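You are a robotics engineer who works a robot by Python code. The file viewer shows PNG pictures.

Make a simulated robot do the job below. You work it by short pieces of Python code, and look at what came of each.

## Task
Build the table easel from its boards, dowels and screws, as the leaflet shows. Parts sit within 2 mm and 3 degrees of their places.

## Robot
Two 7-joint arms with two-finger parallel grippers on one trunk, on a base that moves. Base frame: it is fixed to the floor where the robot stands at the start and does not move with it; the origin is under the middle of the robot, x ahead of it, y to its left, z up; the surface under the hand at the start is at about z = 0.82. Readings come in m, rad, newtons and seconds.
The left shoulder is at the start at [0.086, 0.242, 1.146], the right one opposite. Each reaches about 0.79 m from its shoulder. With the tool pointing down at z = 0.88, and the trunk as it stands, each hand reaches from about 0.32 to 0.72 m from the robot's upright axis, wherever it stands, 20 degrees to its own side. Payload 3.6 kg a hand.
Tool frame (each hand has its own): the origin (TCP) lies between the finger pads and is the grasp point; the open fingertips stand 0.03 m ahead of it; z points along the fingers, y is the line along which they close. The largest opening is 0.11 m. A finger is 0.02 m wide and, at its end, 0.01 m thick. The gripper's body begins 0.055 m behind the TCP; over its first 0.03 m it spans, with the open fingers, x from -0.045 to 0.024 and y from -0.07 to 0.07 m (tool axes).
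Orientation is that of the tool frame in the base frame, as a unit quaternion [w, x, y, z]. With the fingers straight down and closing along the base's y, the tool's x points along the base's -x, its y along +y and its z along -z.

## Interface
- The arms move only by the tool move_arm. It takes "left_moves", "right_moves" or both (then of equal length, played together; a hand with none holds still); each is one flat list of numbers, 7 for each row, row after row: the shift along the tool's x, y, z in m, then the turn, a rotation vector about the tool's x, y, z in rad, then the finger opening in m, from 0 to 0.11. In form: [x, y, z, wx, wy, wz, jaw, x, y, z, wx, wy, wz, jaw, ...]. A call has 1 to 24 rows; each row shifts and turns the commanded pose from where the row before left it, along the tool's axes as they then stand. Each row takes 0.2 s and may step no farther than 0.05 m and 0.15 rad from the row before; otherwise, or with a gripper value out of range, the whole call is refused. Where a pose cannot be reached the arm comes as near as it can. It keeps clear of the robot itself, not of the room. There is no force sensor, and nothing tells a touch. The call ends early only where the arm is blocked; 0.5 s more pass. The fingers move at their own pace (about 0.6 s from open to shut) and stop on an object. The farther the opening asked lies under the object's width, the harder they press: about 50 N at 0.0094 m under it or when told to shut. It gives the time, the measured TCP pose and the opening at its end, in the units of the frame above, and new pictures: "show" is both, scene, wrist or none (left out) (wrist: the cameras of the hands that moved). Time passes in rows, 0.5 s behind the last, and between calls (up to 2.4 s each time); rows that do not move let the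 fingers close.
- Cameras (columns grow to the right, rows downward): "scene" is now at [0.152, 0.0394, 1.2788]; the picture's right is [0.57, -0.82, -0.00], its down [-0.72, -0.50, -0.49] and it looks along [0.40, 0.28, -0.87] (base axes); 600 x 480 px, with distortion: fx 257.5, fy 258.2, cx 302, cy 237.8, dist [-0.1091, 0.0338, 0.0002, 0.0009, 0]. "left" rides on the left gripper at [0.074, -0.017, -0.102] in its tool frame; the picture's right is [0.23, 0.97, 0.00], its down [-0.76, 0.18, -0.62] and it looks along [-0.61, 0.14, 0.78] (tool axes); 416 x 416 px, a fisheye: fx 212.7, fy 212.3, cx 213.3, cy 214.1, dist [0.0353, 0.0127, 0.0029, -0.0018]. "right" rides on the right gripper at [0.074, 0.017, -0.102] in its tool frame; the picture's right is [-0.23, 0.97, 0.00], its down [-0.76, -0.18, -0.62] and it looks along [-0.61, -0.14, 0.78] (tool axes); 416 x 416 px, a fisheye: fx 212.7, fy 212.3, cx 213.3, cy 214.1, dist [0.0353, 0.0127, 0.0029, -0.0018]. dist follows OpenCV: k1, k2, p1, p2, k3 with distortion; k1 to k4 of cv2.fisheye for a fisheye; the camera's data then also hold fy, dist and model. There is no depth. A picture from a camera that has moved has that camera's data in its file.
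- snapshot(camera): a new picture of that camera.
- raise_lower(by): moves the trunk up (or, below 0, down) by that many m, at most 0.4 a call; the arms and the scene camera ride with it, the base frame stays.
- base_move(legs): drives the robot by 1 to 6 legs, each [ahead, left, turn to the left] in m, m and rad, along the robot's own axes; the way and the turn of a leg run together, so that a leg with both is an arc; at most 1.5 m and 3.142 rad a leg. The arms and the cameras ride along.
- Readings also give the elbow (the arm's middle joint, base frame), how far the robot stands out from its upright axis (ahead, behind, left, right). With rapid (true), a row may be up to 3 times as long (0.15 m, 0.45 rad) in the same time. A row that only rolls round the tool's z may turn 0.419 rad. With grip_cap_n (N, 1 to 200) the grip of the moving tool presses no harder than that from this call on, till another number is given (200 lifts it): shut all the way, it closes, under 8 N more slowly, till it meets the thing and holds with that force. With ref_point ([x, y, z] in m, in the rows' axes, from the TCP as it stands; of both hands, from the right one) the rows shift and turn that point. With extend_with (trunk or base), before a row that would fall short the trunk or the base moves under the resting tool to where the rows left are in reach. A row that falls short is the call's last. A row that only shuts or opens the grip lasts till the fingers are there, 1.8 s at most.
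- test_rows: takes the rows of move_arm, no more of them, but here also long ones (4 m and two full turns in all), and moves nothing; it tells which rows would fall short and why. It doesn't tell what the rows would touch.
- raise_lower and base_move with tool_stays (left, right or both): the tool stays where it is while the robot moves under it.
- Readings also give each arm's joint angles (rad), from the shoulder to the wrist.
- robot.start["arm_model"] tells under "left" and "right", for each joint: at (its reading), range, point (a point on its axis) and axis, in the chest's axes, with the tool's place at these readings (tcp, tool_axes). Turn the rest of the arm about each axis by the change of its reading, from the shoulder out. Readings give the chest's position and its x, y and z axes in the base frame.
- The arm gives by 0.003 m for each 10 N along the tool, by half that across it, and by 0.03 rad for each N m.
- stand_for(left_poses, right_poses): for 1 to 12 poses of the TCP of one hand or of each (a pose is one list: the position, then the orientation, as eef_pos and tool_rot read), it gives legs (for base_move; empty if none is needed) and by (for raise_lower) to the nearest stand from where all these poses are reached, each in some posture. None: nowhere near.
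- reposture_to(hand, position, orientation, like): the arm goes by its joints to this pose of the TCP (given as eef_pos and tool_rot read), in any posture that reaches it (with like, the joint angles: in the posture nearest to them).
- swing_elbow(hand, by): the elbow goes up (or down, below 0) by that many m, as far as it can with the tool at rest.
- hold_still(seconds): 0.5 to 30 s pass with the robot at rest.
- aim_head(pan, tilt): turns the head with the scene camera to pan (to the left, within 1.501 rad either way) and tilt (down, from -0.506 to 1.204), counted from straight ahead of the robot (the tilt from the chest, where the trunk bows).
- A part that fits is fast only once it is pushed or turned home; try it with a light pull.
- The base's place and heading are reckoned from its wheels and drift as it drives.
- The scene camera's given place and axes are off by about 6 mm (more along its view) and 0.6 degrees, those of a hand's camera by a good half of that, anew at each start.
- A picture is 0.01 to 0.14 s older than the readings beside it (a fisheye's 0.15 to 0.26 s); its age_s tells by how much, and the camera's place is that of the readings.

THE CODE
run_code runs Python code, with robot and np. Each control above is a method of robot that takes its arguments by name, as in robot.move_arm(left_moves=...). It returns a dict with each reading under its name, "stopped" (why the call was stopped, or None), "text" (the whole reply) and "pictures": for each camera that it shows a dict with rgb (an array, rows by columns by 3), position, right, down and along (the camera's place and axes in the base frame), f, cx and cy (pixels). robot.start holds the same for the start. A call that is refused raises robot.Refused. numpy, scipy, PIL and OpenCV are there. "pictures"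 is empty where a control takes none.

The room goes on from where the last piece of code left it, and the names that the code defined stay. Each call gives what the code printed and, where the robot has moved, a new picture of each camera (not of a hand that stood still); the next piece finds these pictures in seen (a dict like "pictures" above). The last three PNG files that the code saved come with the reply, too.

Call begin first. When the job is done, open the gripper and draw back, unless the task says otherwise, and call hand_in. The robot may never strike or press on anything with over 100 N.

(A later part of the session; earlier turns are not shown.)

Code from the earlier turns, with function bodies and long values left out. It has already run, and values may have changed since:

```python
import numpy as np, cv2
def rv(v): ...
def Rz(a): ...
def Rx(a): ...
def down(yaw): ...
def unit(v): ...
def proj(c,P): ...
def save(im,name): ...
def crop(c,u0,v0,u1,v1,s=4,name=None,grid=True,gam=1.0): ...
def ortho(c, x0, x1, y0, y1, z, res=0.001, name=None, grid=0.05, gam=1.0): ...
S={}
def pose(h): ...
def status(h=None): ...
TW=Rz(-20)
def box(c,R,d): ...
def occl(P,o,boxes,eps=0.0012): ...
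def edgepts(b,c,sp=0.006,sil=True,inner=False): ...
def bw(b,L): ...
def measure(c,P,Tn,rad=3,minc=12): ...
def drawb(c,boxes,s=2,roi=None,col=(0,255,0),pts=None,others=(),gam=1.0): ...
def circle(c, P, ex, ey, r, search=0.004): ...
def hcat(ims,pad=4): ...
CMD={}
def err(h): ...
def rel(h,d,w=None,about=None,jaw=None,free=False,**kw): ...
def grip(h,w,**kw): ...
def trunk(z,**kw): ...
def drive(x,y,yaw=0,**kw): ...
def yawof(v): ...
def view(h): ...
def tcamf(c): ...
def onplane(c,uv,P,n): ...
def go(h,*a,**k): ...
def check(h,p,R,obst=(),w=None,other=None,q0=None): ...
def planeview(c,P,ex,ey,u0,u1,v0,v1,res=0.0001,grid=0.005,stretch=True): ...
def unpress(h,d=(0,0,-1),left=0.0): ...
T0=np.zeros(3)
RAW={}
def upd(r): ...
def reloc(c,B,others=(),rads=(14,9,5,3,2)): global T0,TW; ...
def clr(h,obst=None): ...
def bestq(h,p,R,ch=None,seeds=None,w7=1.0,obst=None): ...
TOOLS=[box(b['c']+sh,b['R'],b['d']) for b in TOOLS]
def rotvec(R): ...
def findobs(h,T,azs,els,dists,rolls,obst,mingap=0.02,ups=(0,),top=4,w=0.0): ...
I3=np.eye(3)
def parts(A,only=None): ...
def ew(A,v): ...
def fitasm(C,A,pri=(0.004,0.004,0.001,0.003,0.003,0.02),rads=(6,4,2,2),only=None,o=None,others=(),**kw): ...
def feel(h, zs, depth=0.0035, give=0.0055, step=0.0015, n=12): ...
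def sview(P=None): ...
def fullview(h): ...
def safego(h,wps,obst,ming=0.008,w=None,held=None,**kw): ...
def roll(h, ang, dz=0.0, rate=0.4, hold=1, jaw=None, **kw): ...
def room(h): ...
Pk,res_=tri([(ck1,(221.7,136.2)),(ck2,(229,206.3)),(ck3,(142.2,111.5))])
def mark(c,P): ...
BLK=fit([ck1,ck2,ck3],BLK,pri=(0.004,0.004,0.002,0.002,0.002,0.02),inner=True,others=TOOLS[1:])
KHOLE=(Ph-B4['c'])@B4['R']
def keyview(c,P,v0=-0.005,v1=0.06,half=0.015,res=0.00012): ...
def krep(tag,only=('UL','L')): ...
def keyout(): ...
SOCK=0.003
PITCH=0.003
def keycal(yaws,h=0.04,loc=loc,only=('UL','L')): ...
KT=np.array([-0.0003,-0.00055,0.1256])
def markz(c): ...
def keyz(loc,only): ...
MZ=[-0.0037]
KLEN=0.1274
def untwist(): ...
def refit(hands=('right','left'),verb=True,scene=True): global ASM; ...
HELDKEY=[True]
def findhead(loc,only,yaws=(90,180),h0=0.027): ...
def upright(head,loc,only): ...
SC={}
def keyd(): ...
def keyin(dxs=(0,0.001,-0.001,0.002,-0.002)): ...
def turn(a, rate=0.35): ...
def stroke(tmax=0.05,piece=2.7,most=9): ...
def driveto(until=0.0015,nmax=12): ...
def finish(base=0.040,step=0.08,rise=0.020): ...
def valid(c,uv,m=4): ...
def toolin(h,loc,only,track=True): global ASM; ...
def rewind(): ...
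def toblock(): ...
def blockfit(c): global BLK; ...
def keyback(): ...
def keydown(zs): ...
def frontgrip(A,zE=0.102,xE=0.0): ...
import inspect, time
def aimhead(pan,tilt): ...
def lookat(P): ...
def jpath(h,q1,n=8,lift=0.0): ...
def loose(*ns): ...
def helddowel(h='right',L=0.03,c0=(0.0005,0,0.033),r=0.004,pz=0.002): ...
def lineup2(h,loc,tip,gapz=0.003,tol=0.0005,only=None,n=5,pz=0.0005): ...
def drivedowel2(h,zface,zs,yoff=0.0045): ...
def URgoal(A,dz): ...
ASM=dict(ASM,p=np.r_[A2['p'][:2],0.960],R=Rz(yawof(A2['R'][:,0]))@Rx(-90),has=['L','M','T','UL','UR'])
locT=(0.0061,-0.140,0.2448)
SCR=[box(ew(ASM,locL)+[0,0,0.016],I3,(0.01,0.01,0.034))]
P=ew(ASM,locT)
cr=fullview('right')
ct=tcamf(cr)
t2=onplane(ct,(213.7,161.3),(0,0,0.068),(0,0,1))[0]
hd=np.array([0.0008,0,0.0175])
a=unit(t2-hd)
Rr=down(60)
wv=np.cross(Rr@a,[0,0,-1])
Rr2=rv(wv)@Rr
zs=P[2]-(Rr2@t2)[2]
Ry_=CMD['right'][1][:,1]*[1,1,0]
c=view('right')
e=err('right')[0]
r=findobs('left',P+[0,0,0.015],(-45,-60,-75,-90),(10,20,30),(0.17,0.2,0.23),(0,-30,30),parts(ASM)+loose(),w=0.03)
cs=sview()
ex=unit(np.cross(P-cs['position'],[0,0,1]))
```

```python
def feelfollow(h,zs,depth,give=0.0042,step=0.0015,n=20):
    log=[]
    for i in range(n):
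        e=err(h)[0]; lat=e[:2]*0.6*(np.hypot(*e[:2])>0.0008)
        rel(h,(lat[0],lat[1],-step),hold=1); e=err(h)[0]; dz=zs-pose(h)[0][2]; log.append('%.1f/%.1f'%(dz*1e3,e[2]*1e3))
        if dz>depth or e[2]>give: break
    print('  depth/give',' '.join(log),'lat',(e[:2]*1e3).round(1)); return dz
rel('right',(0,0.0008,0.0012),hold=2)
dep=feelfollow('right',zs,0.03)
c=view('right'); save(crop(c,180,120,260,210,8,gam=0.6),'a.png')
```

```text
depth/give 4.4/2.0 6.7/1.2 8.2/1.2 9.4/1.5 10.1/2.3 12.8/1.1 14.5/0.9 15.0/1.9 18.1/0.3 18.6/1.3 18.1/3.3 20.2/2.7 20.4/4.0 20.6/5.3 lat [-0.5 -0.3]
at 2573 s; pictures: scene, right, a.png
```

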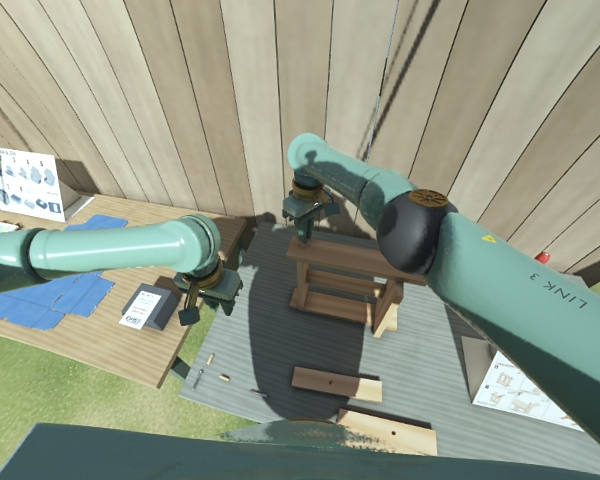

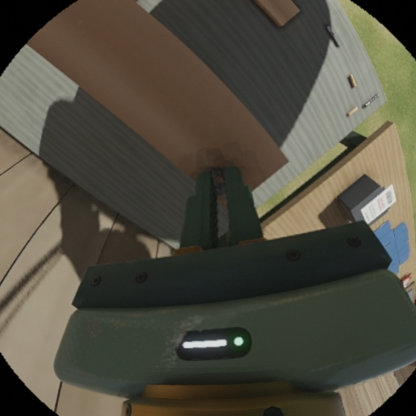

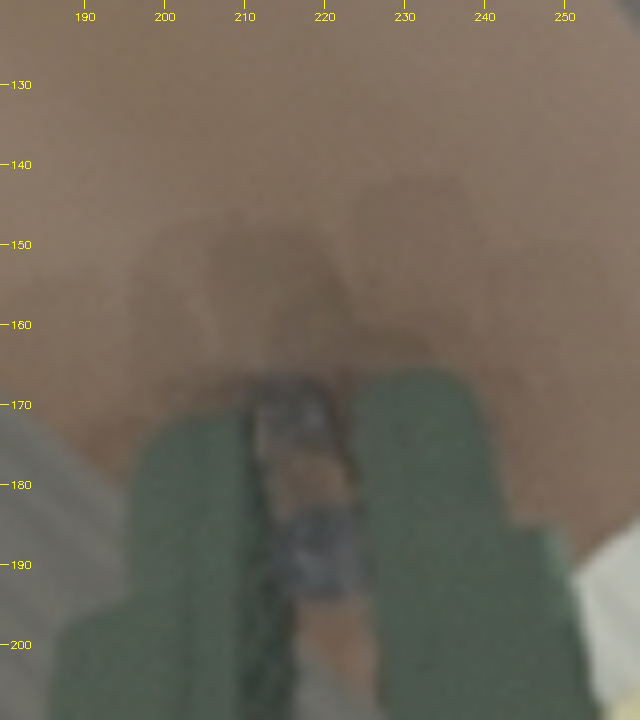

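```python
rel('right',(0,0,0.0012),hold=0)
p,R=CMD['right']; ax=p+R@hd; z0=pose('right')[0][2]
W=[(ax+rv([0,0,-a_])@(p-ax),rv([0,0,-a_])@R) for a_ in np.arange(0.1,0.91,0.1)]
go('right',W,free=False,hold=1); print(err('right'),(z0-pose('right')[0][2])*1e3)
unpress('right'); grip('right',0.024); rel('right',(0,0,0.045),step=0.02,free=True,hold=2)
SCR.append(box(ew(ASM,locT)+[0,0,0.016],I3,(0.01,0.01,0.034)))
safego('right',[((0.47,0.20,1.26),down(35))],parts(ASM)+SCR)
cs=sview((0.5,0.2,1.1)); u,v=proj(cs,ew(ASM,(0,-0.14,0.12)))[0].astype(int); save(crop(cs,u-90,v-40,u+90,v+40,5,gam=0.7),'a.png')
print(BLK,KHOLE,KT,MZ,KLEN,SOCK,PITCH,globals().get('Pk'))
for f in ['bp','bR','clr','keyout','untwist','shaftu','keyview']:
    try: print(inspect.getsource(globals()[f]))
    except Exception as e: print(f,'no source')
```

```text
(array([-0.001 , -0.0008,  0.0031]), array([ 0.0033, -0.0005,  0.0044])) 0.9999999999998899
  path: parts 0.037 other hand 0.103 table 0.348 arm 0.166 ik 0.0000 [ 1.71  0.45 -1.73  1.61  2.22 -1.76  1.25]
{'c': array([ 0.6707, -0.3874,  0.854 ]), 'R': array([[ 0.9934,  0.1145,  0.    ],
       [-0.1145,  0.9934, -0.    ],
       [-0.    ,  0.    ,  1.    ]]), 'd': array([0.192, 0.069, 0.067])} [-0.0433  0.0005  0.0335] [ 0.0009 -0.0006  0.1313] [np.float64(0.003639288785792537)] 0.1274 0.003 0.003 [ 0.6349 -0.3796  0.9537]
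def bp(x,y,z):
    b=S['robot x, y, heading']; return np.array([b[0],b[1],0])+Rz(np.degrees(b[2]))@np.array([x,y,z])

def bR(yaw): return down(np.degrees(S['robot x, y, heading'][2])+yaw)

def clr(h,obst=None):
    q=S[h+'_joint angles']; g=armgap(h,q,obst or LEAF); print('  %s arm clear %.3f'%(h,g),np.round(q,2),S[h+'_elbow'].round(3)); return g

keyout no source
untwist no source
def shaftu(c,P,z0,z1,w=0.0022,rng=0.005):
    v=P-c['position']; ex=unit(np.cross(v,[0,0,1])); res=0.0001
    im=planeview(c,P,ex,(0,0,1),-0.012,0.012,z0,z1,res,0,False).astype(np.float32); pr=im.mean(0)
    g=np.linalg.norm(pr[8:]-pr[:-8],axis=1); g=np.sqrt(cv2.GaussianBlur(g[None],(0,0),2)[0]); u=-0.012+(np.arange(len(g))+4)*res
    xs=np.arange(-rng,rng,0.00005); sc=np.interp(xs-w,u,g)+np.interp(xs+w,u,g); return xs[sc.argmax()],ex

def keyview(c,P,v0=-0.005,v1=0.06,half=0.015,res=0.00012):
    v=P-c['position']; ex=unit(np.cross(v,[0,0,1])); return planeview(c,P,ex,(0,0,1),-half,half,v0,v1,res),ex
at 2581 s; pictures: scene, right, a.png
```

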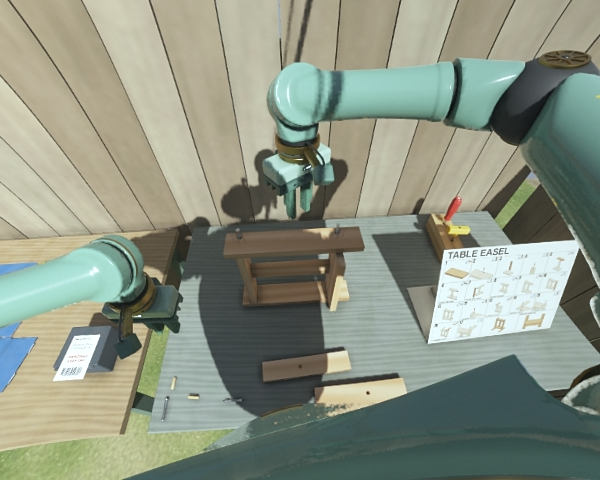

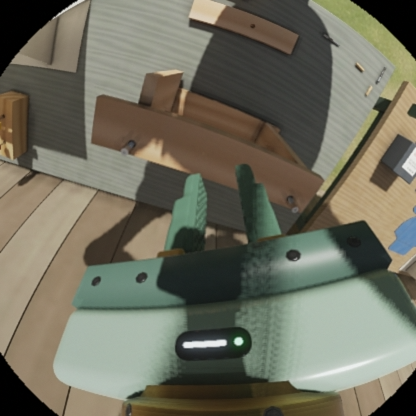

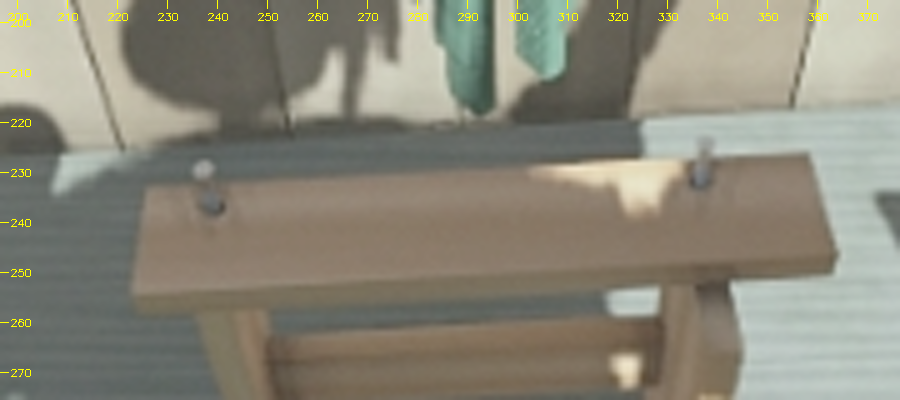

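```python
go('left',[((0.31,0.47,1.22),down(0))])
toblock(); status()
R=down(82.9)
safego('right',[((0.50,-0.15,1.30),R,0.042),((0.58,-0.29,1.28),R),((Pk[0],Pk[1],1.22),R),((Pk[0],Pk[1],1.05),R)],parts(ASM)+TOOLS,step=0.035,hold=3); clr('right')
c=view('right'); Ph=blockfit(c); print(Ph,BLK['c'])
P2,t,sc,im=mark(c,Pk); print(P2,t*1e3,sc); save(im,'b.png')
save(ortho(c,Pk[0]-0.04,Pk[0]+0.04,Pk[1]-0.06,Pk[1]+0.06,Pk[2],0.0002,grid=0.01),'a.png')
```

```text
left p [0.0803 0.24   1.2225] x [-0.773 -0.634  0.005] z [-0.006 -0.001 -1.   ] w 0.022 q [ 1.61  0.86 -1.74  2.16  2.04 -1.74  1.66] elb [-0.1909  0.331   1.4512]
right p [ 0.4379 -0.0053  1.3293] x [-0.095 -0.995  0.002] z [ 0.001 -0.002 -1.   ] w 0.0235 q [ 1.92  0.92 -1.75  1.98  2.4  -1.91  1.04] elb [ 0.5041 -0.2888  1.5175]
t 2590.3 base [-0.0007 -0.154   0.8651] chest [-0.0009 -0.1495  1.4507] stopped None
  path: parts 0.057 other hand 0.311 table 0.200 arm 0.169 ik 0.0000 [ 1.8   1.6  -2.53  1.41  1.97 -0.98 -0.56]
  right arm clear 0.166 [ 1.78  1.6  -2.52  1.42  1.96 -0.96 -0.56] [ 0.445 -0.484  1.432]
  fit n 165/173 med 0.17 in 0.88 e [11.9  7.  -0.   0.9 -0.1 11.6] sd [0.2 0.1 0.4 1.8 2.  2.2]
[ 0.6396 -0.3755  0.8875] [ 0.6826 -0.3804  0.854 ]
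[ 0.6309 -0.3756  0.9537] [-3.948   5.5611 95.3486] 0.02009301632642746
at 2595 s; pictures: scene, right, left, b.png, a.png
```

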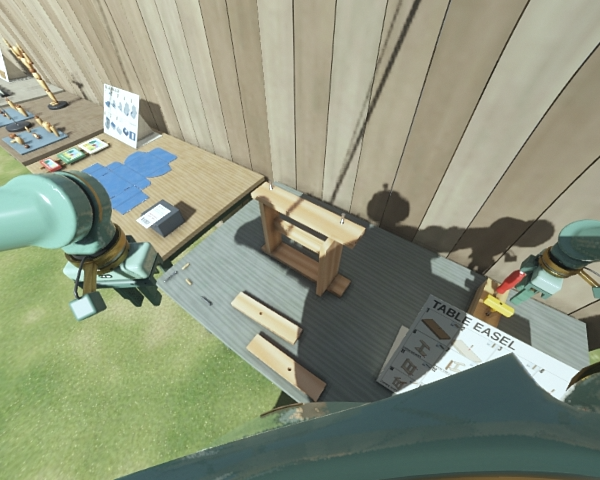

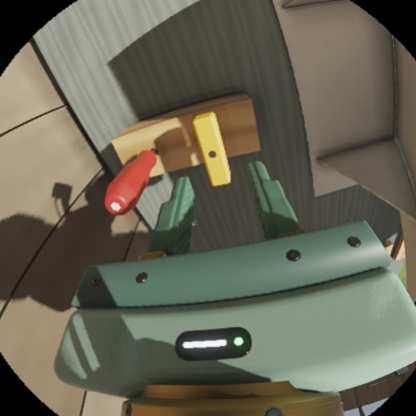

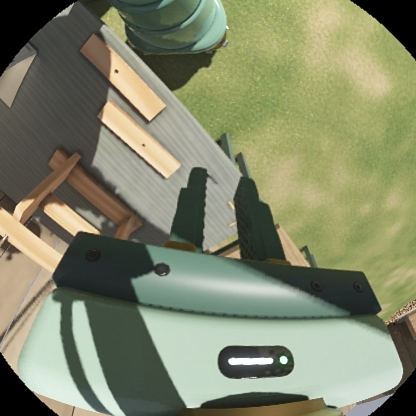

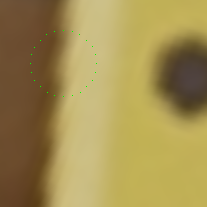

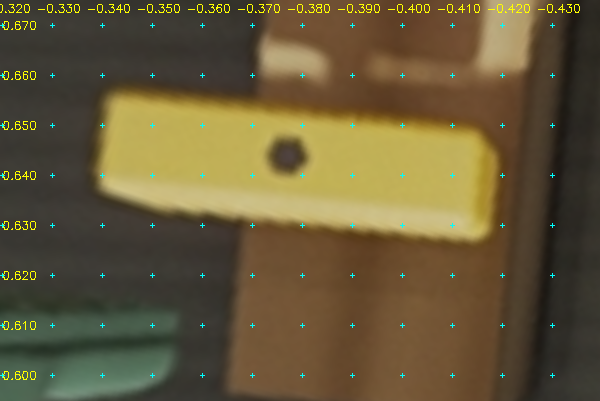

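```python
def findmark(c,P0,search=0.012):
    P2,sc,im=circle(c,P0,(1,0,0),(0,1,0),0.0033,search); return P2,sc
def getkey(Pg,yaw=83.5):
    R=down(yaw)
    for zz in (1.03,0.995):
        go('right',[((Pg[0],Pg[1],zz),R,0.042)],step=0.02,hold=3)
        c=view('right'); Pg,t,sc,im=mark(c,Pg); print(Pg,t*1e3,sc)
        if sc<0.15: raise RuntimeError('mark not found')
    d=np.r_[(Pg-R[:,0]*0.0004-c['tp'])[:2],0]
    rel('right',d,hold=0); rel('right',(0,0,0.950-CMD['right'][0][2]),step=0.015,hold=2)
    c=view('right'); P2,t,sc,im=mark(c,Pg); print(' at handle',t*1e3,sc)
    if sc>0.15 and abs(t[0]-0.0004)>0.0008: rel('right',R[:,0]*(t[0]-0.0004)*0.8,hold=1)
    print(grip('right',0.0),err('right')); HELDKEY[0]=True
    e=err('right')[0]; rel('right',(e[0]*0.5,e[1]*0.5,0.02),step=0.008,hold=0); rel('right',(0,0,0.085),step=0.02,hold=2,free=True)
    MZ[0]=-0.0033; c=view('right'); z,sc=markz(c); print(' mark z',z*1e3,sc,S['right_width']); return z
Pk=np.array([0.6438,-0.377,0.9537]); TOOLS0=[dict(b) for b in TOOLS]
z=getkey(Pk)
c=view('right'); save(crop(c,110,60,330,280,3,gam=0.8),'a.png')
```

```text
[ 0.6428 -0.3753  0.9537] [-1.9873  0.7224 77.2954] 0.5261656045913696
[ 0.6408 -0.3768  0.9537] [ 1.1174  0.4436 41.3661] 0.5438588261604309
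 at handle [ 0.5305  0.3531 -3.7631] 0.5762021541595459
0.0218 (array([-0.0006,  0.0006, -0.    ]), array([0.0018, 0.0031, 0.0001]))
GRIP CHANGED right 0.0216 0.0
Traceback (most recent call last):
  File "code305", line 17, in <module>
    z=getkey(Pk)
  File "code305", line 14, in getkey
    e=err('right')[0]; rel('right',(e[0]*0.5,e[1]*0.5,0.02),step=0.008,hold=0); rel('right',(0,0,0.085),step=0.02,hold=2,free=True)
                                                                                ~~~^^^^^^^^^^^^^^^^^^^^^^^^^^^^^^^^^^^^^^^^^^^^^^^^
RuntimeError: grip changed
at 2602 s; pictures: scene, right
```

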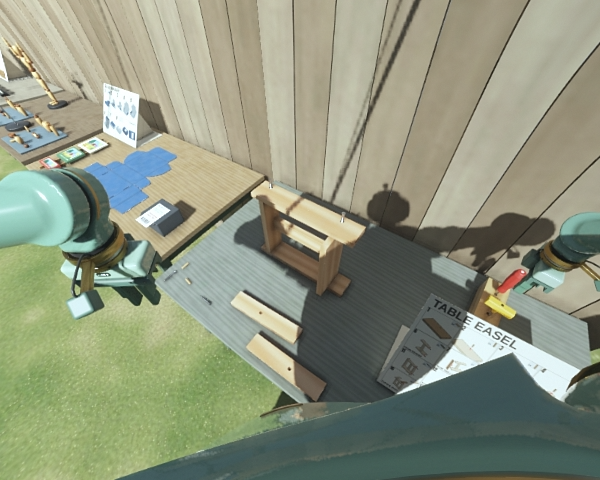

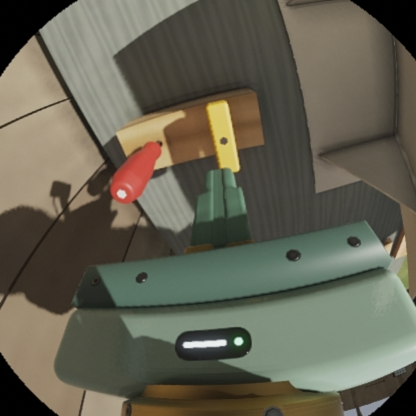

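```python
HELDKEY[0]=False
status('right'); print(CMD['right'][0], S['text'][:1500])
grip('right',0.042)
c=view('right'); Ph=blockfit(c); print(Ph,BLK['c'],yawof(BLK['R'][:,0]))
Pk2,sc=findmark(c,Pk); print(Pk2,sc)
save(ortho(c,Pk[0]-0.04,Pk[0]+0.04,Pk[1]-0.06,Pk[1]+0.06,Pk[2],0.0002,grid=0.01),'a.png')
save(crop(c,100,70,300,230,4,gam=0.8),'b.png')
```

```text
right p [ 0.6419 -0.3768  1.0555] x [-0.113 -0.994 -0.004] z [ 0.002  0.004 -1.   ] w 0.0 q [ 1.26  1.59 -1.98  1.4   1.99 -1.   -0.57] elb [ 0.4474 -0.4811  1.4309]
t 2602.0 base [-0.0008 -0.1537  0.8651] chest [ 0.0005 -0.151   1.4488] stopped None
[ 0.6417 -0.3762  1.0552] time: 2602.0
left_eef_pos: [0.0023, 0.2521, 1.223]
left_tool_rot: [-0.003, -0.485, 0.874, 0.0]
left_width: 0.022
left_joint angles: [1.62, 0.859, -1.737, 2.161, 2.051, -1.74, 1.662]
left_elbow: [-0.2845, 0.2557, 1.4509]
right_eef_pos: [0.7313, -0.151, 1.0555]
right_tool_rot: [-0.002, 0.778, -0.628, -0.001]
right_width: 0.0
right_joint angles: [1.265, 1.588, -1.979, 1.405, 1.991, -0.998, -0.569]
right_elbow: [0.5804, -0.3121, 1.4309]
right joints allow a turn about the tool's z of: [3.491, -2.443]
trunk travel left (down, up): [-0.562, 0.201]
robot x, y, heading: [0.051, -0.1455, 1.191]
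stands out: [0.407, 0.316, 0.525, 0.695]
chest position: [0.0513, -0.1425, 1.4488]
chest axes: [[0.3708, 0.9286, -0.0129], [-0.9287, 0.3709, 0.0003], [0.005, 0.0119, 0.9999]]
head pan, tilt: [-0.257, 0.867]
  fit n 186/193 med 0.21 in 0.78 e [-1.   0.8  0.5  0.  -0.1 -1. ] sd [0.2 0.1 0.4 1.8 2.  2.2]
[ 0.6386 -0.3746  0.888 ] [ 0.6816 -0.3796  0.854 ] -5.964241994488523
[ 0.6362 -0.378   0.9537] 0.4680767357349396
at 2603 s; pictures: scene, right, a.png, b.png
```

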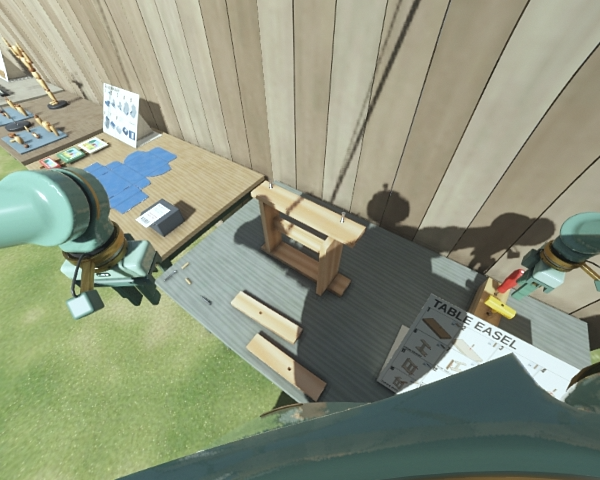

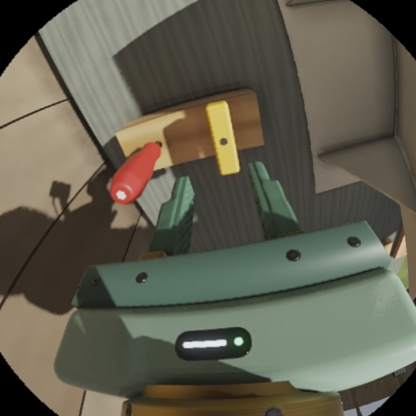

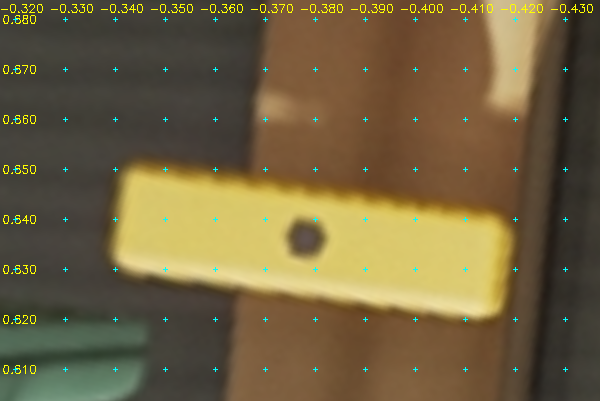

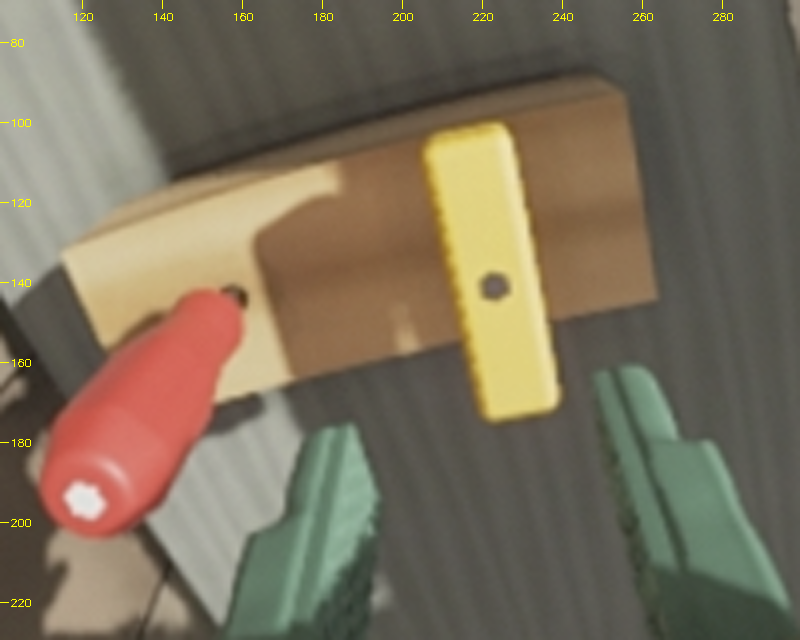

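```python
def getkey(Pg,Ph,yaw=83.0):
    R=down(yaw)
    for zz in (1.03,0.995):
        go('right',[((Pg[0],Pg[1],zz),R,0.042)],step=0.02,hold=3)
        c=view('right'); Pg,t,sc,im=mark(c,Pg); print(Pg,t*1e3,sc)
        if sc<0.15: raise RuntimeError('mark not found')
    d=np.r_[(Pg-R[:,0]*0.0004-c['tp'])[:2],0]
    rel('right',d,hold=0); rel('right',(0,0,0.950-CMD['right'][0][2]),step=0.015,hold=2)
    c=view('right'); P2,t,sc,im=mark(c,Pg); print(' at handle',t*1e3,sc)
    if sc>0.15 and abs(t[0]-0.0004)>0.0008: rel('right',R[:,0]*(t[0]-0.0004)*0.8,hold=1)
    print(grip('right',0.0),err('right')); HELDKEY[0]=True; MZ[0]=-0.0033
    for i,dz in enumerate((0.008,0.012,0.015,0.015,0.02,0.035)):
        e=err('right')[0]; rel('right',(e[0]*0.5,e[1]*0.5,dz),step=0.008 if i<5 else 0.015,hold=1)
        c=view('right'); z,sc=markz(c); print('  up %.0f'%((pose('right')[0][2]-0.95)*1e3),'give',(err('right')[0]*1e3).round(1),'mark z %.1f %.2f'%(z*1e3,sc),S['right_width'])
        if sc>0.15 and z>0.0: raise RuntimeError('key creeps')
    return z
z=getkey(Pk2,Ph)
c=view('right'); save(crop(c,110,60,330,280,3,gam=0.8),'a.png')
```

```text
[ 0.6361 -0.378   0.9537] [ 0.8126  1.0481 76.4108] 0.5141547918319702
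[ 0.6354 -0.3794  0.9537] [ 1.1289  0.2313 41.1977] 0.49663856625556946
 at handle [ 0.4206 -0.0951 -3.3248] 0.4997517168521881
0.0211 (array([-0.0011,  0.0014, -0.0003]), array([ 0.0027,  0.0003, -0.0007]))
  up 8 give [-0.4  0.  -0.3] mark z -4.0 0.47 0.0211
  up 20 give [ 0.8  1.  -0.2] mark z -4.0 0.45 0.0211
  up 34 give [ 1.5 -0.4 -0.7] mark z -3.8 0.45 0.0211
  up 49 give [ 0.9 -0.5 -0.5] mark z -4.0 0.44 0.0211
  up 71 give [1.2 0.4 1. ] mark z -4.0 0.44 0.0211
  up 106 give [ 1.2 -0.6  1. ] mark z -3.8 0.44 0.0211
at 2613 s; pictures: scene, right, a.png
```

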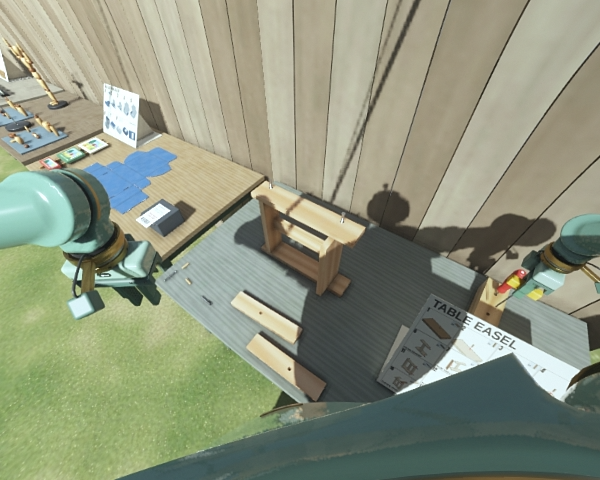

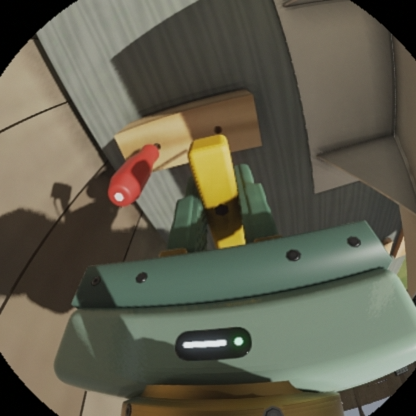

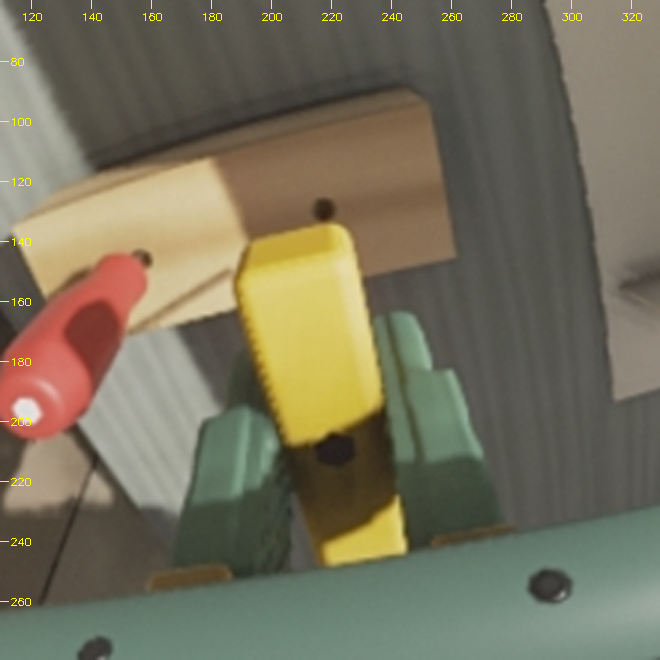

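```python
MZ[0]=-0.0039; KT=np.array([-0.0002,-0.0006,MZ[0]+KLEN])
p=CMD['right'][0]
go('right',[((p[0],p[1],1.25),None),((0.56,-0.27,1.30),None),((0.46,-0.08,1.32),down(80))],step=0.03); clr('right')
drive(0.005,0.26,5); trunk(1.42); status()
def holdpose2(A,tilt=15,ztip=0.252):
    R=Rz(yawof(A['R'][:,0]))@Rx(-90+tilt)@down(90); tipP=ew(A,(-0.0109,-0.131,ztip)); return tipP-R[:,2]*0.03,R
ph,Rh=holdpose2(ASM)
q=bestq('left',ph,Rh); print(q)
for b_ in (0,0.07): check('left',ph-Rh[:,2]*b_,Rh,parts(ASM)+SCR,0.096,q0=q)
```

```text
right arm clear 0.303 [ 1.46  1.16 -1.24  2.12  2.44 -2.24  1.23] [ 0.504 -0.358  1.448]
left p [0.3409 0.4827 1.1861] x [-0.996  0.091  0.006] z [-0.005  0.003 -1.   ] w 0.022 q [ 1.68  0.85 -1.83  2.16  2.01 -1.66  1.63] elb [0.2175 0.7403 1.4312]
right p [ 0.3893 -0.0107  1.2849] x [-0.814 -0.58   0.004] z [-0.004 -0.003 -1.   ] w 0.0213 q [ 1.62  1.18 -1.42  2.13  2.41 -2.13  1.17] elb [ 0.2209 -0.2389  1.4277]
t 2624.5 base [0.0055 0.2592 0.0891] chest [0.0127 0.2616 1.4208] stopped None
[ 0.9092  0.3925 -1.1013  0.8518 -1.1753  1.4397 -2.1944]
 left q [ 0.91  0.39 -1.1   0.85 -1.18  1.44 -2.19] err 0.0000 other hand 0.375 table 0.250 leaflet 0.517 arm 0.685 parts 0.014 arm 0.139
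 left q [ 0.95  0.5  -1.11  0.83 -1.18  1.59 -2.28] err 0.0002 other hand 0.420 table 0.268 leaflet 0.585 arm 0.754 parts 0.042 arm 0.209
at 2625 s; pictures: scene, right, left
```

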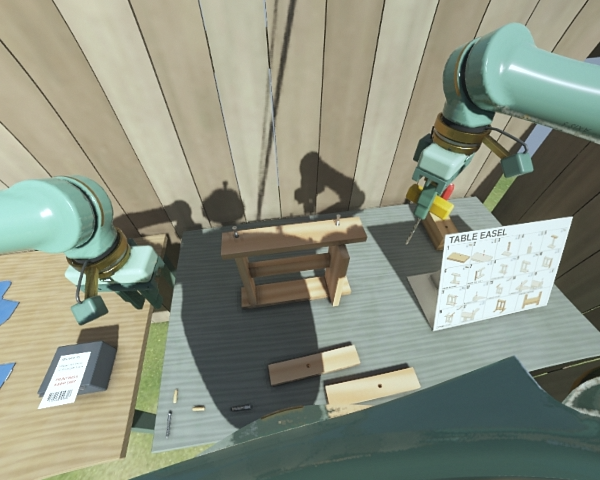

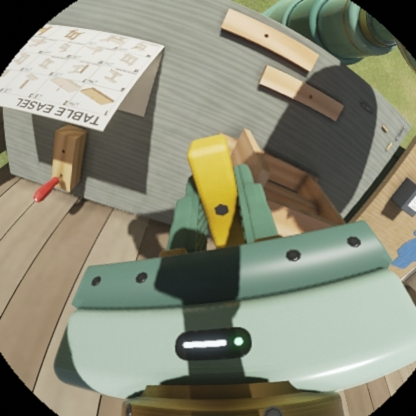

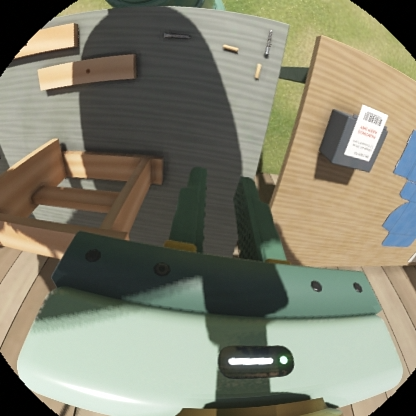

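```python
cl=fullview('left'); reloc(cl,parts(ASM),loose(),rads=(14,9,5,3,2))
ph,Rh=holdpose2(ASM); pp=ph-Rh[:,2]*0.075
q1=check('left',pp,Rh,parts(ASM)+SCR,0.096,q0=[0.95,0.5,-1.11,0.83,1.96,-1.59,0.86])
W=jpath('left',q1,8,lift=0.02); W[-1]=(pp,Rh); W[0]=(W[0][0],W[0][1],0.096)
safego('left',W,parts(ASM)+SCR,ming=0.015,w=0.096,hold=2); status('left')
cl=fullview('left'); A2=fitasm([cl],ASM,pri=(0.004,0.004,0.001,0.003,0.003,0.015),rads=(7,4,2,2),inner=True,sp=0.003); print(A2['p'],yawof(A2['R'][:,0]),(ew(A2,locT)-ew(ASM,locT))*1e3)
save(drawb(cl,parts(A2),2,(0,0,416,416),gam=0.8),'a.png')
```

```text
fit n 212/290 med 0.12 in 0.87 e [-0.4 15.9 -1.3  0.3 -0.6  2.1] sd [0.5 0.6 0.8 1.8 1.8 2.9]
 left q [ 0.87  0.47 -0.83  0.79  2.75 -1.76  1.92] err 0.0000 other hand 0.436 table 0.269 leaflet 0.590 arm 0.759 parts 0.046 arm 0.214
  path: parts 0.041 other hand 0.342 table 0.269 arm 0.212 ik 0.0000 [ 0.9   0.49 -0.94  0.79  2.83 -1.71  1.88]
left p [0.5078 0.4518 1.1174] x [-0.001 -0.261  0.965] z [ 0.002 -0.965 -0.261] w 0.0954 q [ 0.87  0.48 -0.83  0.81  2.74 -1.74  1.93] elb [0.2264 0.6321 1.2451]
t 2629.7 base [0.006  0.2443 0.087 ] chest [0.0135 0.2464 1.4187] stopped None
  fit n 313/425 med 0.23 in 0.79 e [ 0.7  2.5  1.6 -3.4  5.  -1.6] sd [0.3 0.8 0.3 2.1 2.3 1. ]
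[0.5188 0.1003 0.962 ] -0.17658038395747092 [1.6374 2.9513 1.117 ]
at 2630 s; pictures: scene, left, a.png
```

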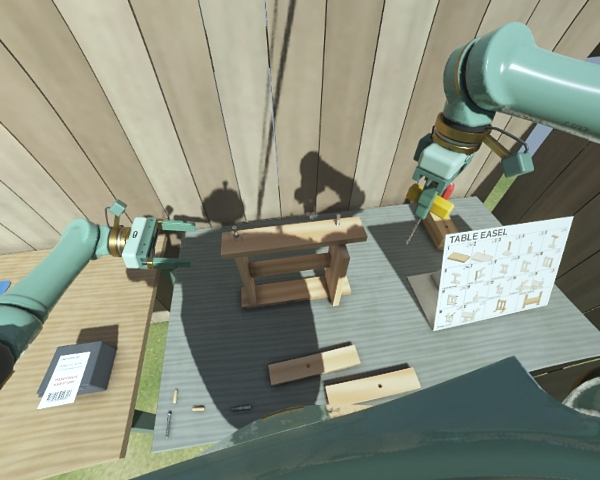

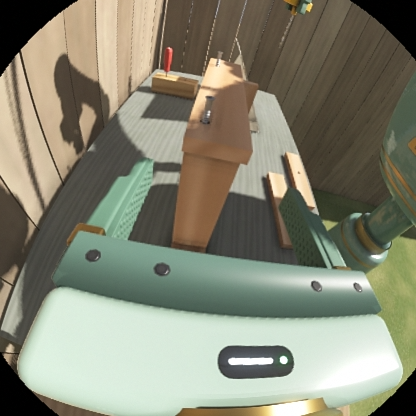

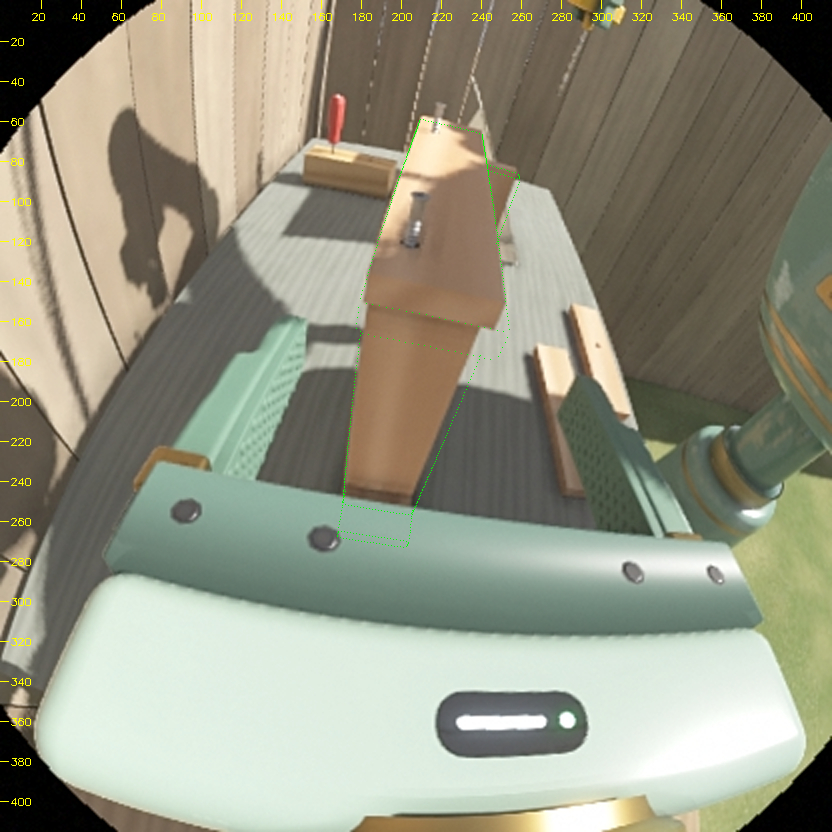

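```python
def score(C,B,rad=3):
    n=0;tot=0
    for c in C:
        for b in B:
            L,T=edgepts(b,c,0.003,inner=True); P_=bw(b,L); T=T@b['R'].T
            m=~occl(P_,c['position'],B)&~occl(P_,c['position'],c.get('G',[]),-0.003)&valid(c,proj(c,P_))
            if m.sum()<3: continue
            q,nn,ok,g=measure(c,P_[m],T[m],rad); r=np.abs(((proj(c,P_[m])-q)*nn).sum(1)); n+=(ok&(r<0.7)).sum(); tot+=m.sum()
    return n/max(tot,1)
def multifit(C,A,dxs=(0,),dys=(-0.024,-0.016,-0.008,0,0.008,0.016,0.024)):
    out=[]
    for dx in dxs:
        for dy in dys:
            try: A2=fitasm(C,dict(A,p=A['p']+[dx,dy,0]),pri=(0.006,0.006,0.0007,0.002,0.002,0.02),rads=(7,4,2),inner=True,sp=0.005,verb=False,maxd=0.9)
            except Exception as e: continue
            out.append((score(C,parts(A2)),A2))
    out.sort(key=lambda a:-a[0]); print('  multifit',' '.join('%.2f(%.0f,%.0f)'%(s,*((a['p']-A['p'])[:2]*1e3)) for s,a in out)); return out[0][1]
def shiftworld(A2):
    # move the table frame so that the easel seen at A2 is where ASM says
    global TW,T0
    Q=Rz(-np.degrees(rotvec(A2['R']@ASM['R'].T)[2])); m=np.mean([b['c'] for b in parts(ASM)],0); m2=np.mean([b['c'] for b in parts(A2)],0)
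    t=m-Q@m2; t[2]=0; TW=Q@TW; T0=Q@T0+t
    for h in CMD: CMD[h]=(Q@CMD[h][0]+t,Q@CMD[h][1])
    upd(dict(RAW)); print('  world moved',((m-m2)[:2]*1e3).round(1),'turn %.1f'%(rotvec(Q)[2]*1e3))
A2=multifit([cl],ASM,dys=(-0.035,-0.028,-0.021,-0.014,-0.007,0))
shiftworld(A2)
cl=fullview('left'); cs=sview(); save(drawb(cl,parts(ASM),2,(0,0,416,416),gam=0.8),'a.png'); save(drawb(cs,parts(ASM)+loose(),3,(150,150,450,450),gam=0.8),'b.png')
```

```text
multifit 0.86(1,-19) 0.86(1,-19) 0.86(1,-19) 0.86(1,-19) 0.86(1,-19) 0.59(1,3)
  world moved [-1.4 18.8] turn 3.2
at 2630 s; pictures: a.png, b.png
```

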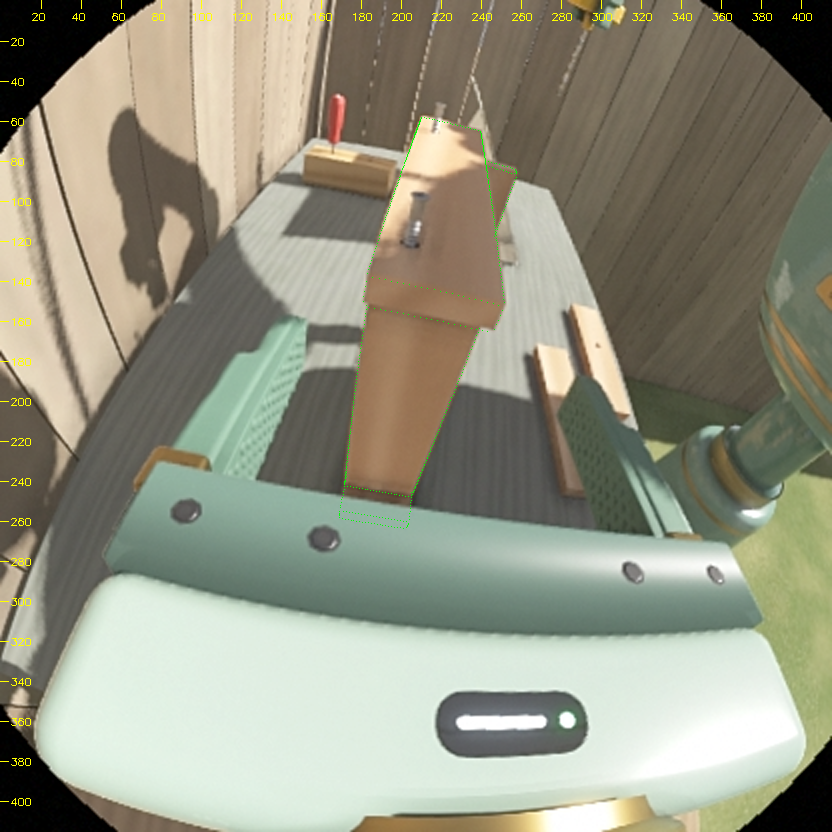

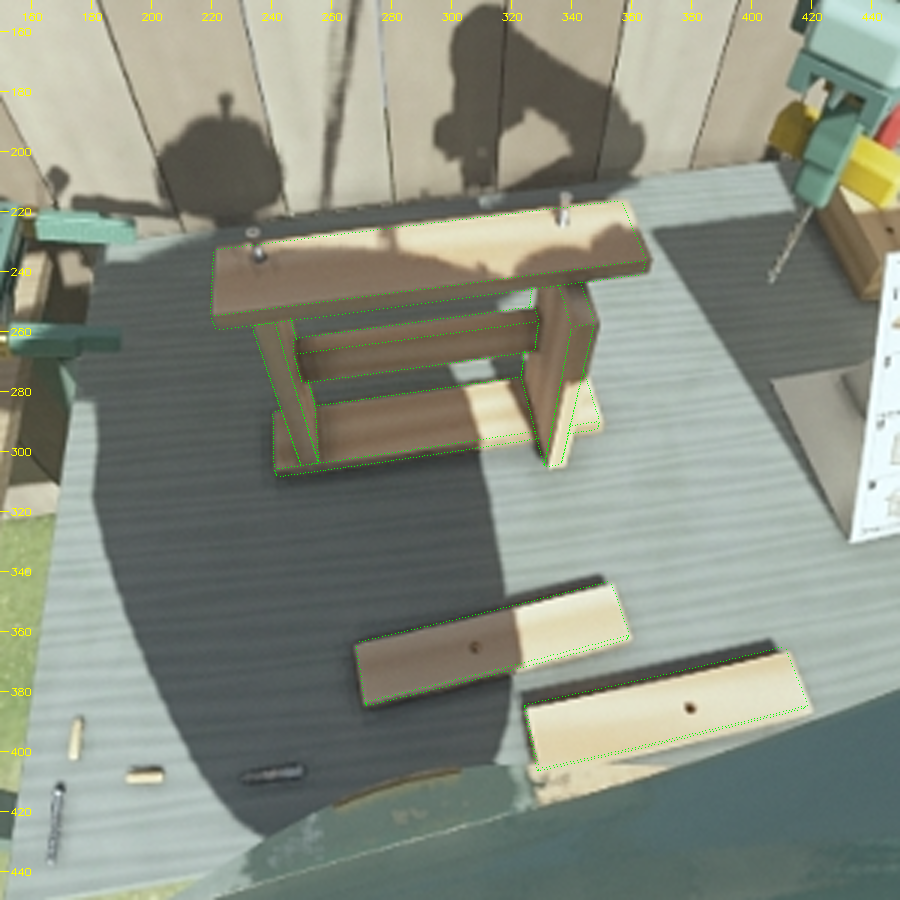

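```python
ph,Rh=holdpose2(ASM)
go('left',[(ph-Rh[:,2]*0.03,Rh)],step=0.02,hold=2)
cl=fullview('left'); A2=fitasm([cl],ASM,pri=(0.003,0.003,0.001,0.003,0.003,0.01),rads=(5,3,2,2),inner=True,sp=0.003); dd=ew(A2,locT)-ew(ASM,locT); print(dd*1e3)
go('left',[(ph+dd*[1,1,0],Rh)],step=0.015,hold=2)
print(grip('left',0.0),err('left')); e,w=err('left'); rel('left',e*0.8,w=w*0.8,hold=1); print(err('left'))
locC=(-0.028,-0.14,0.2448); Pl=ew(ASM,locC)
safego('right',[((0.46,0.15,1.30),down(120)),((Pl[0],Pl[1],1.29),down(165))],parts(ASM)+SCR,held=[box((0,0,0.065),I3,(0.01,0.01,0.125))],step=0.035,hold=1); status('right'); print(room('right'))
```

```text
fit n 342/383 med 0.12 in 0.96 e [-1.7  0.7  1.   1.   1.2 -1.7] sd [0.3 0.4 0.2 1.1 2.1 0.7]
[-1.305   0.5222  1.0688]
0.0677 (array([ 0.0008, -0.0013,  0.0009]), array([-0.005 ,  0.0041, -0.009 ]))
(array([ 0.0003, -0.0002, -0.    ]), array([-0.0007,  0.0025,  0.0004]))
  path: parts 0.037 other hand 0.060 table 0.338 arm 0.215 ik 0.0003 [ 1.39 -0.12 -0.97  1.08  2.16 -2.65 -0.66]
right p [0.4911 0.3426 1.2874] x [ 0.966 -0.258  0.002] z [ 0.002 -0.001 -1.   ] w 0.0213 q [ 1.46 -0.07 -1.13  1.09  2.18 -2.45 -0.77] elb [0.3576 0.1004 1.3947]
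t 2639.4 base [0.0043 0.2616 0.0901] chest [0.0113 0.2631 1.4201] stopped None
[4.363, -2.443]
at 2639 s; pictures: scene, right, left
```

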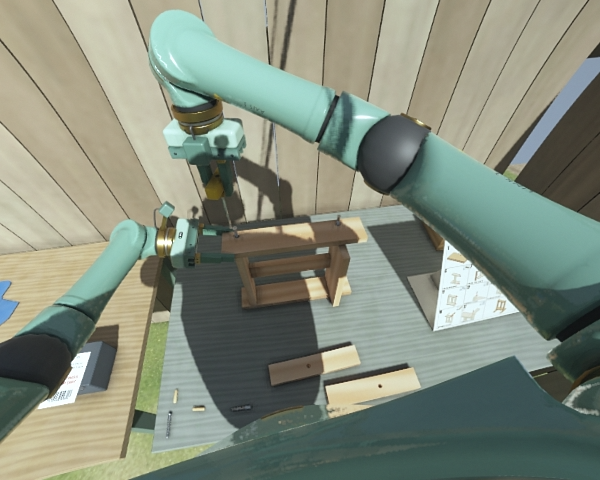

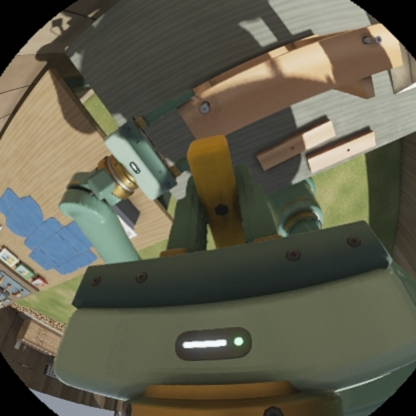

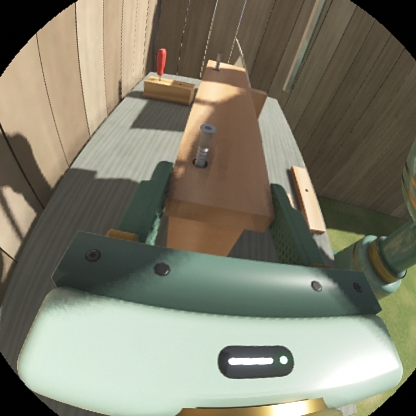

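```python
SC.clear()
r=keycal((165,255),h=0.03,loc=locC,only=('UR','T')); print(r*1e3)
c=view('left'); save(c['rgb'],'b.png'); print(room('right'))
```

```text
165 0.7999999999999414 [ 1.3 -0.8 28.9]
255 -1.4000000000000452 [ 2.1 -1.7 30.9]
[-2.2537 -1.2415]
[6.109, -0.873]
at 2644 s; pictures: scene, right, a.png, b.png
```

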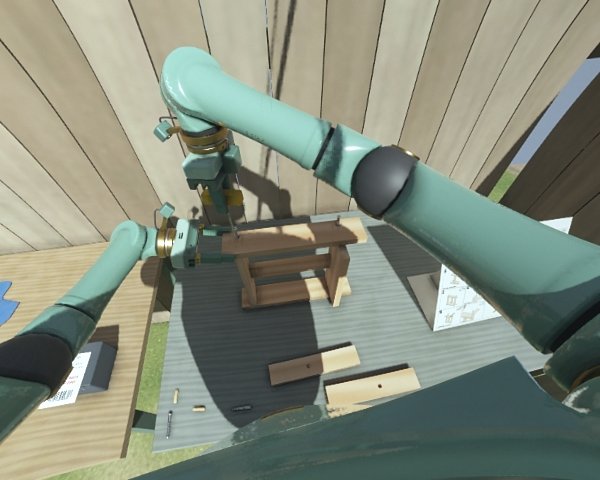

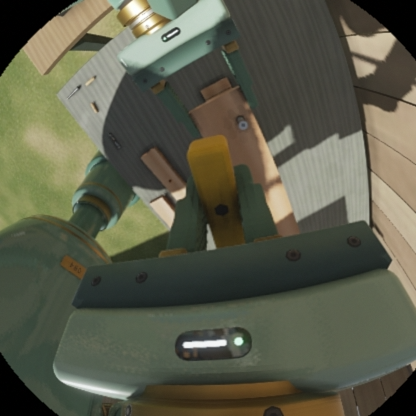

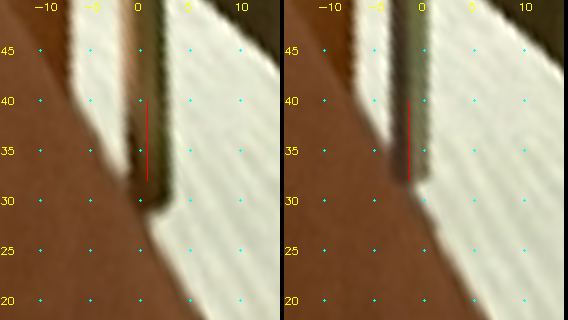

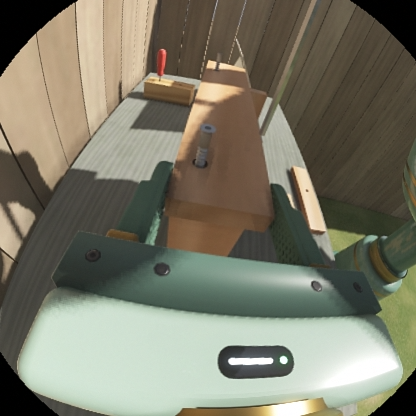

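```python
go('right',[(CMD['right'][0],down(165))],test=False,hold=0)
r2=keycal((75,-15),h=0.03,loc=locC,only=('UR','T')); print(r2*1e3,(r+r2)/2*1e3)
cl=toolin('left',locT,['UR','T']); Pl=ew(ASM,locT)
im,ex=keyview(cl,Pl,-0.008,0.04,0.014,0.0001); save(im,'b.png')
print(cl['position']-Pl)
```

```text
75 -2.2000000000000406 [ 2.2 -0.9 27. ]
-15 -4.100000000000029 [ 2.2  0.9 29.2]
[-2.2716 -0.0347] [-2.2627 -0.6381]
[0.0047 0.1156 0.0937]
at 2653 s; pictures: scene, right, a.png, b.png
```

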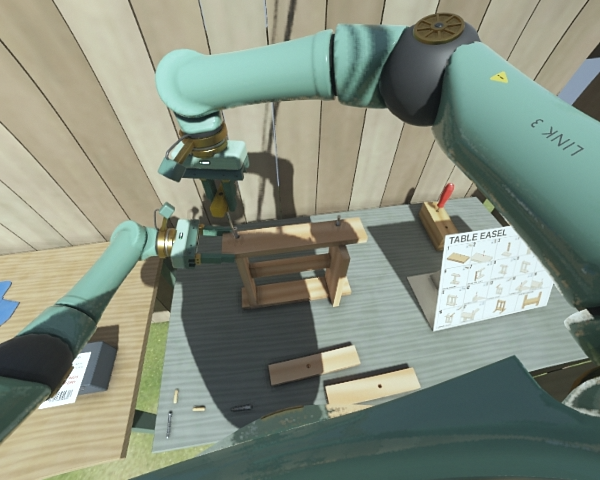

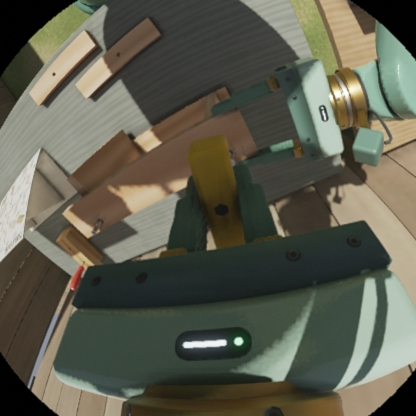

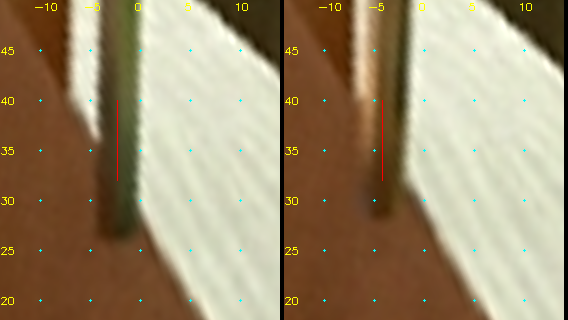

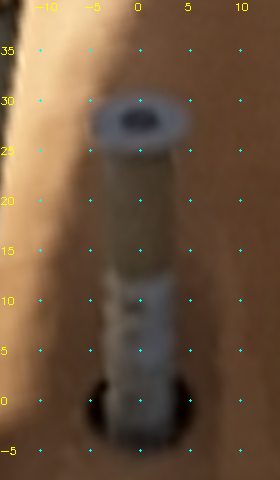

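```python
KT[:2]=[-0.00226,-0.00064]
SC.update(loc=locT,only=['UR','T'],off=[0,0],h=0.029); SC['anchor']=pose('left')[0]
rel('right',(0,0,0.012),hold=0); roll('right',-np.radians(260),rate=0.4,hold=0)
p,R=CMD['right']; go('right',[(ew(ASM,locT)+[0,0,0.029+0.006]-R@KT,R)],step=0.015,hold=2)
t0=time.time(); r=keyin(); print(r)
cl=toolin('left',locT,['UR','T']); im,ex=keyview(cl,ew(ASM,locT),-0.008,0.045,0.014,0.0001); save(im,'a.png')
if r[0]: print(stroke())
cl=toolin('left',locT,['UR','T']); im2,ex=keyview(cl,ew(ASM,locT),-0.008,0.045,0.014,0.0001); save(hcat([im,im2]),'a.png'); print(time.time()-t0)
```

```text
not in [ 1.1 -2.1  0.2] [ 1.  -0.3  4.5]
   not in [ 1.1 -0.2  0.7] [ 0.8 -0.5  4. ]
(True, 4, 0, 2)
  turned 5.3 head 26.2 (by pitch 26.5) twist 4 give [ 1.6 -0.   2.6] socket [-0.9 -0.3]
True
158.7670557498932
at 2688 s; pictures: scene, right, a.png
```

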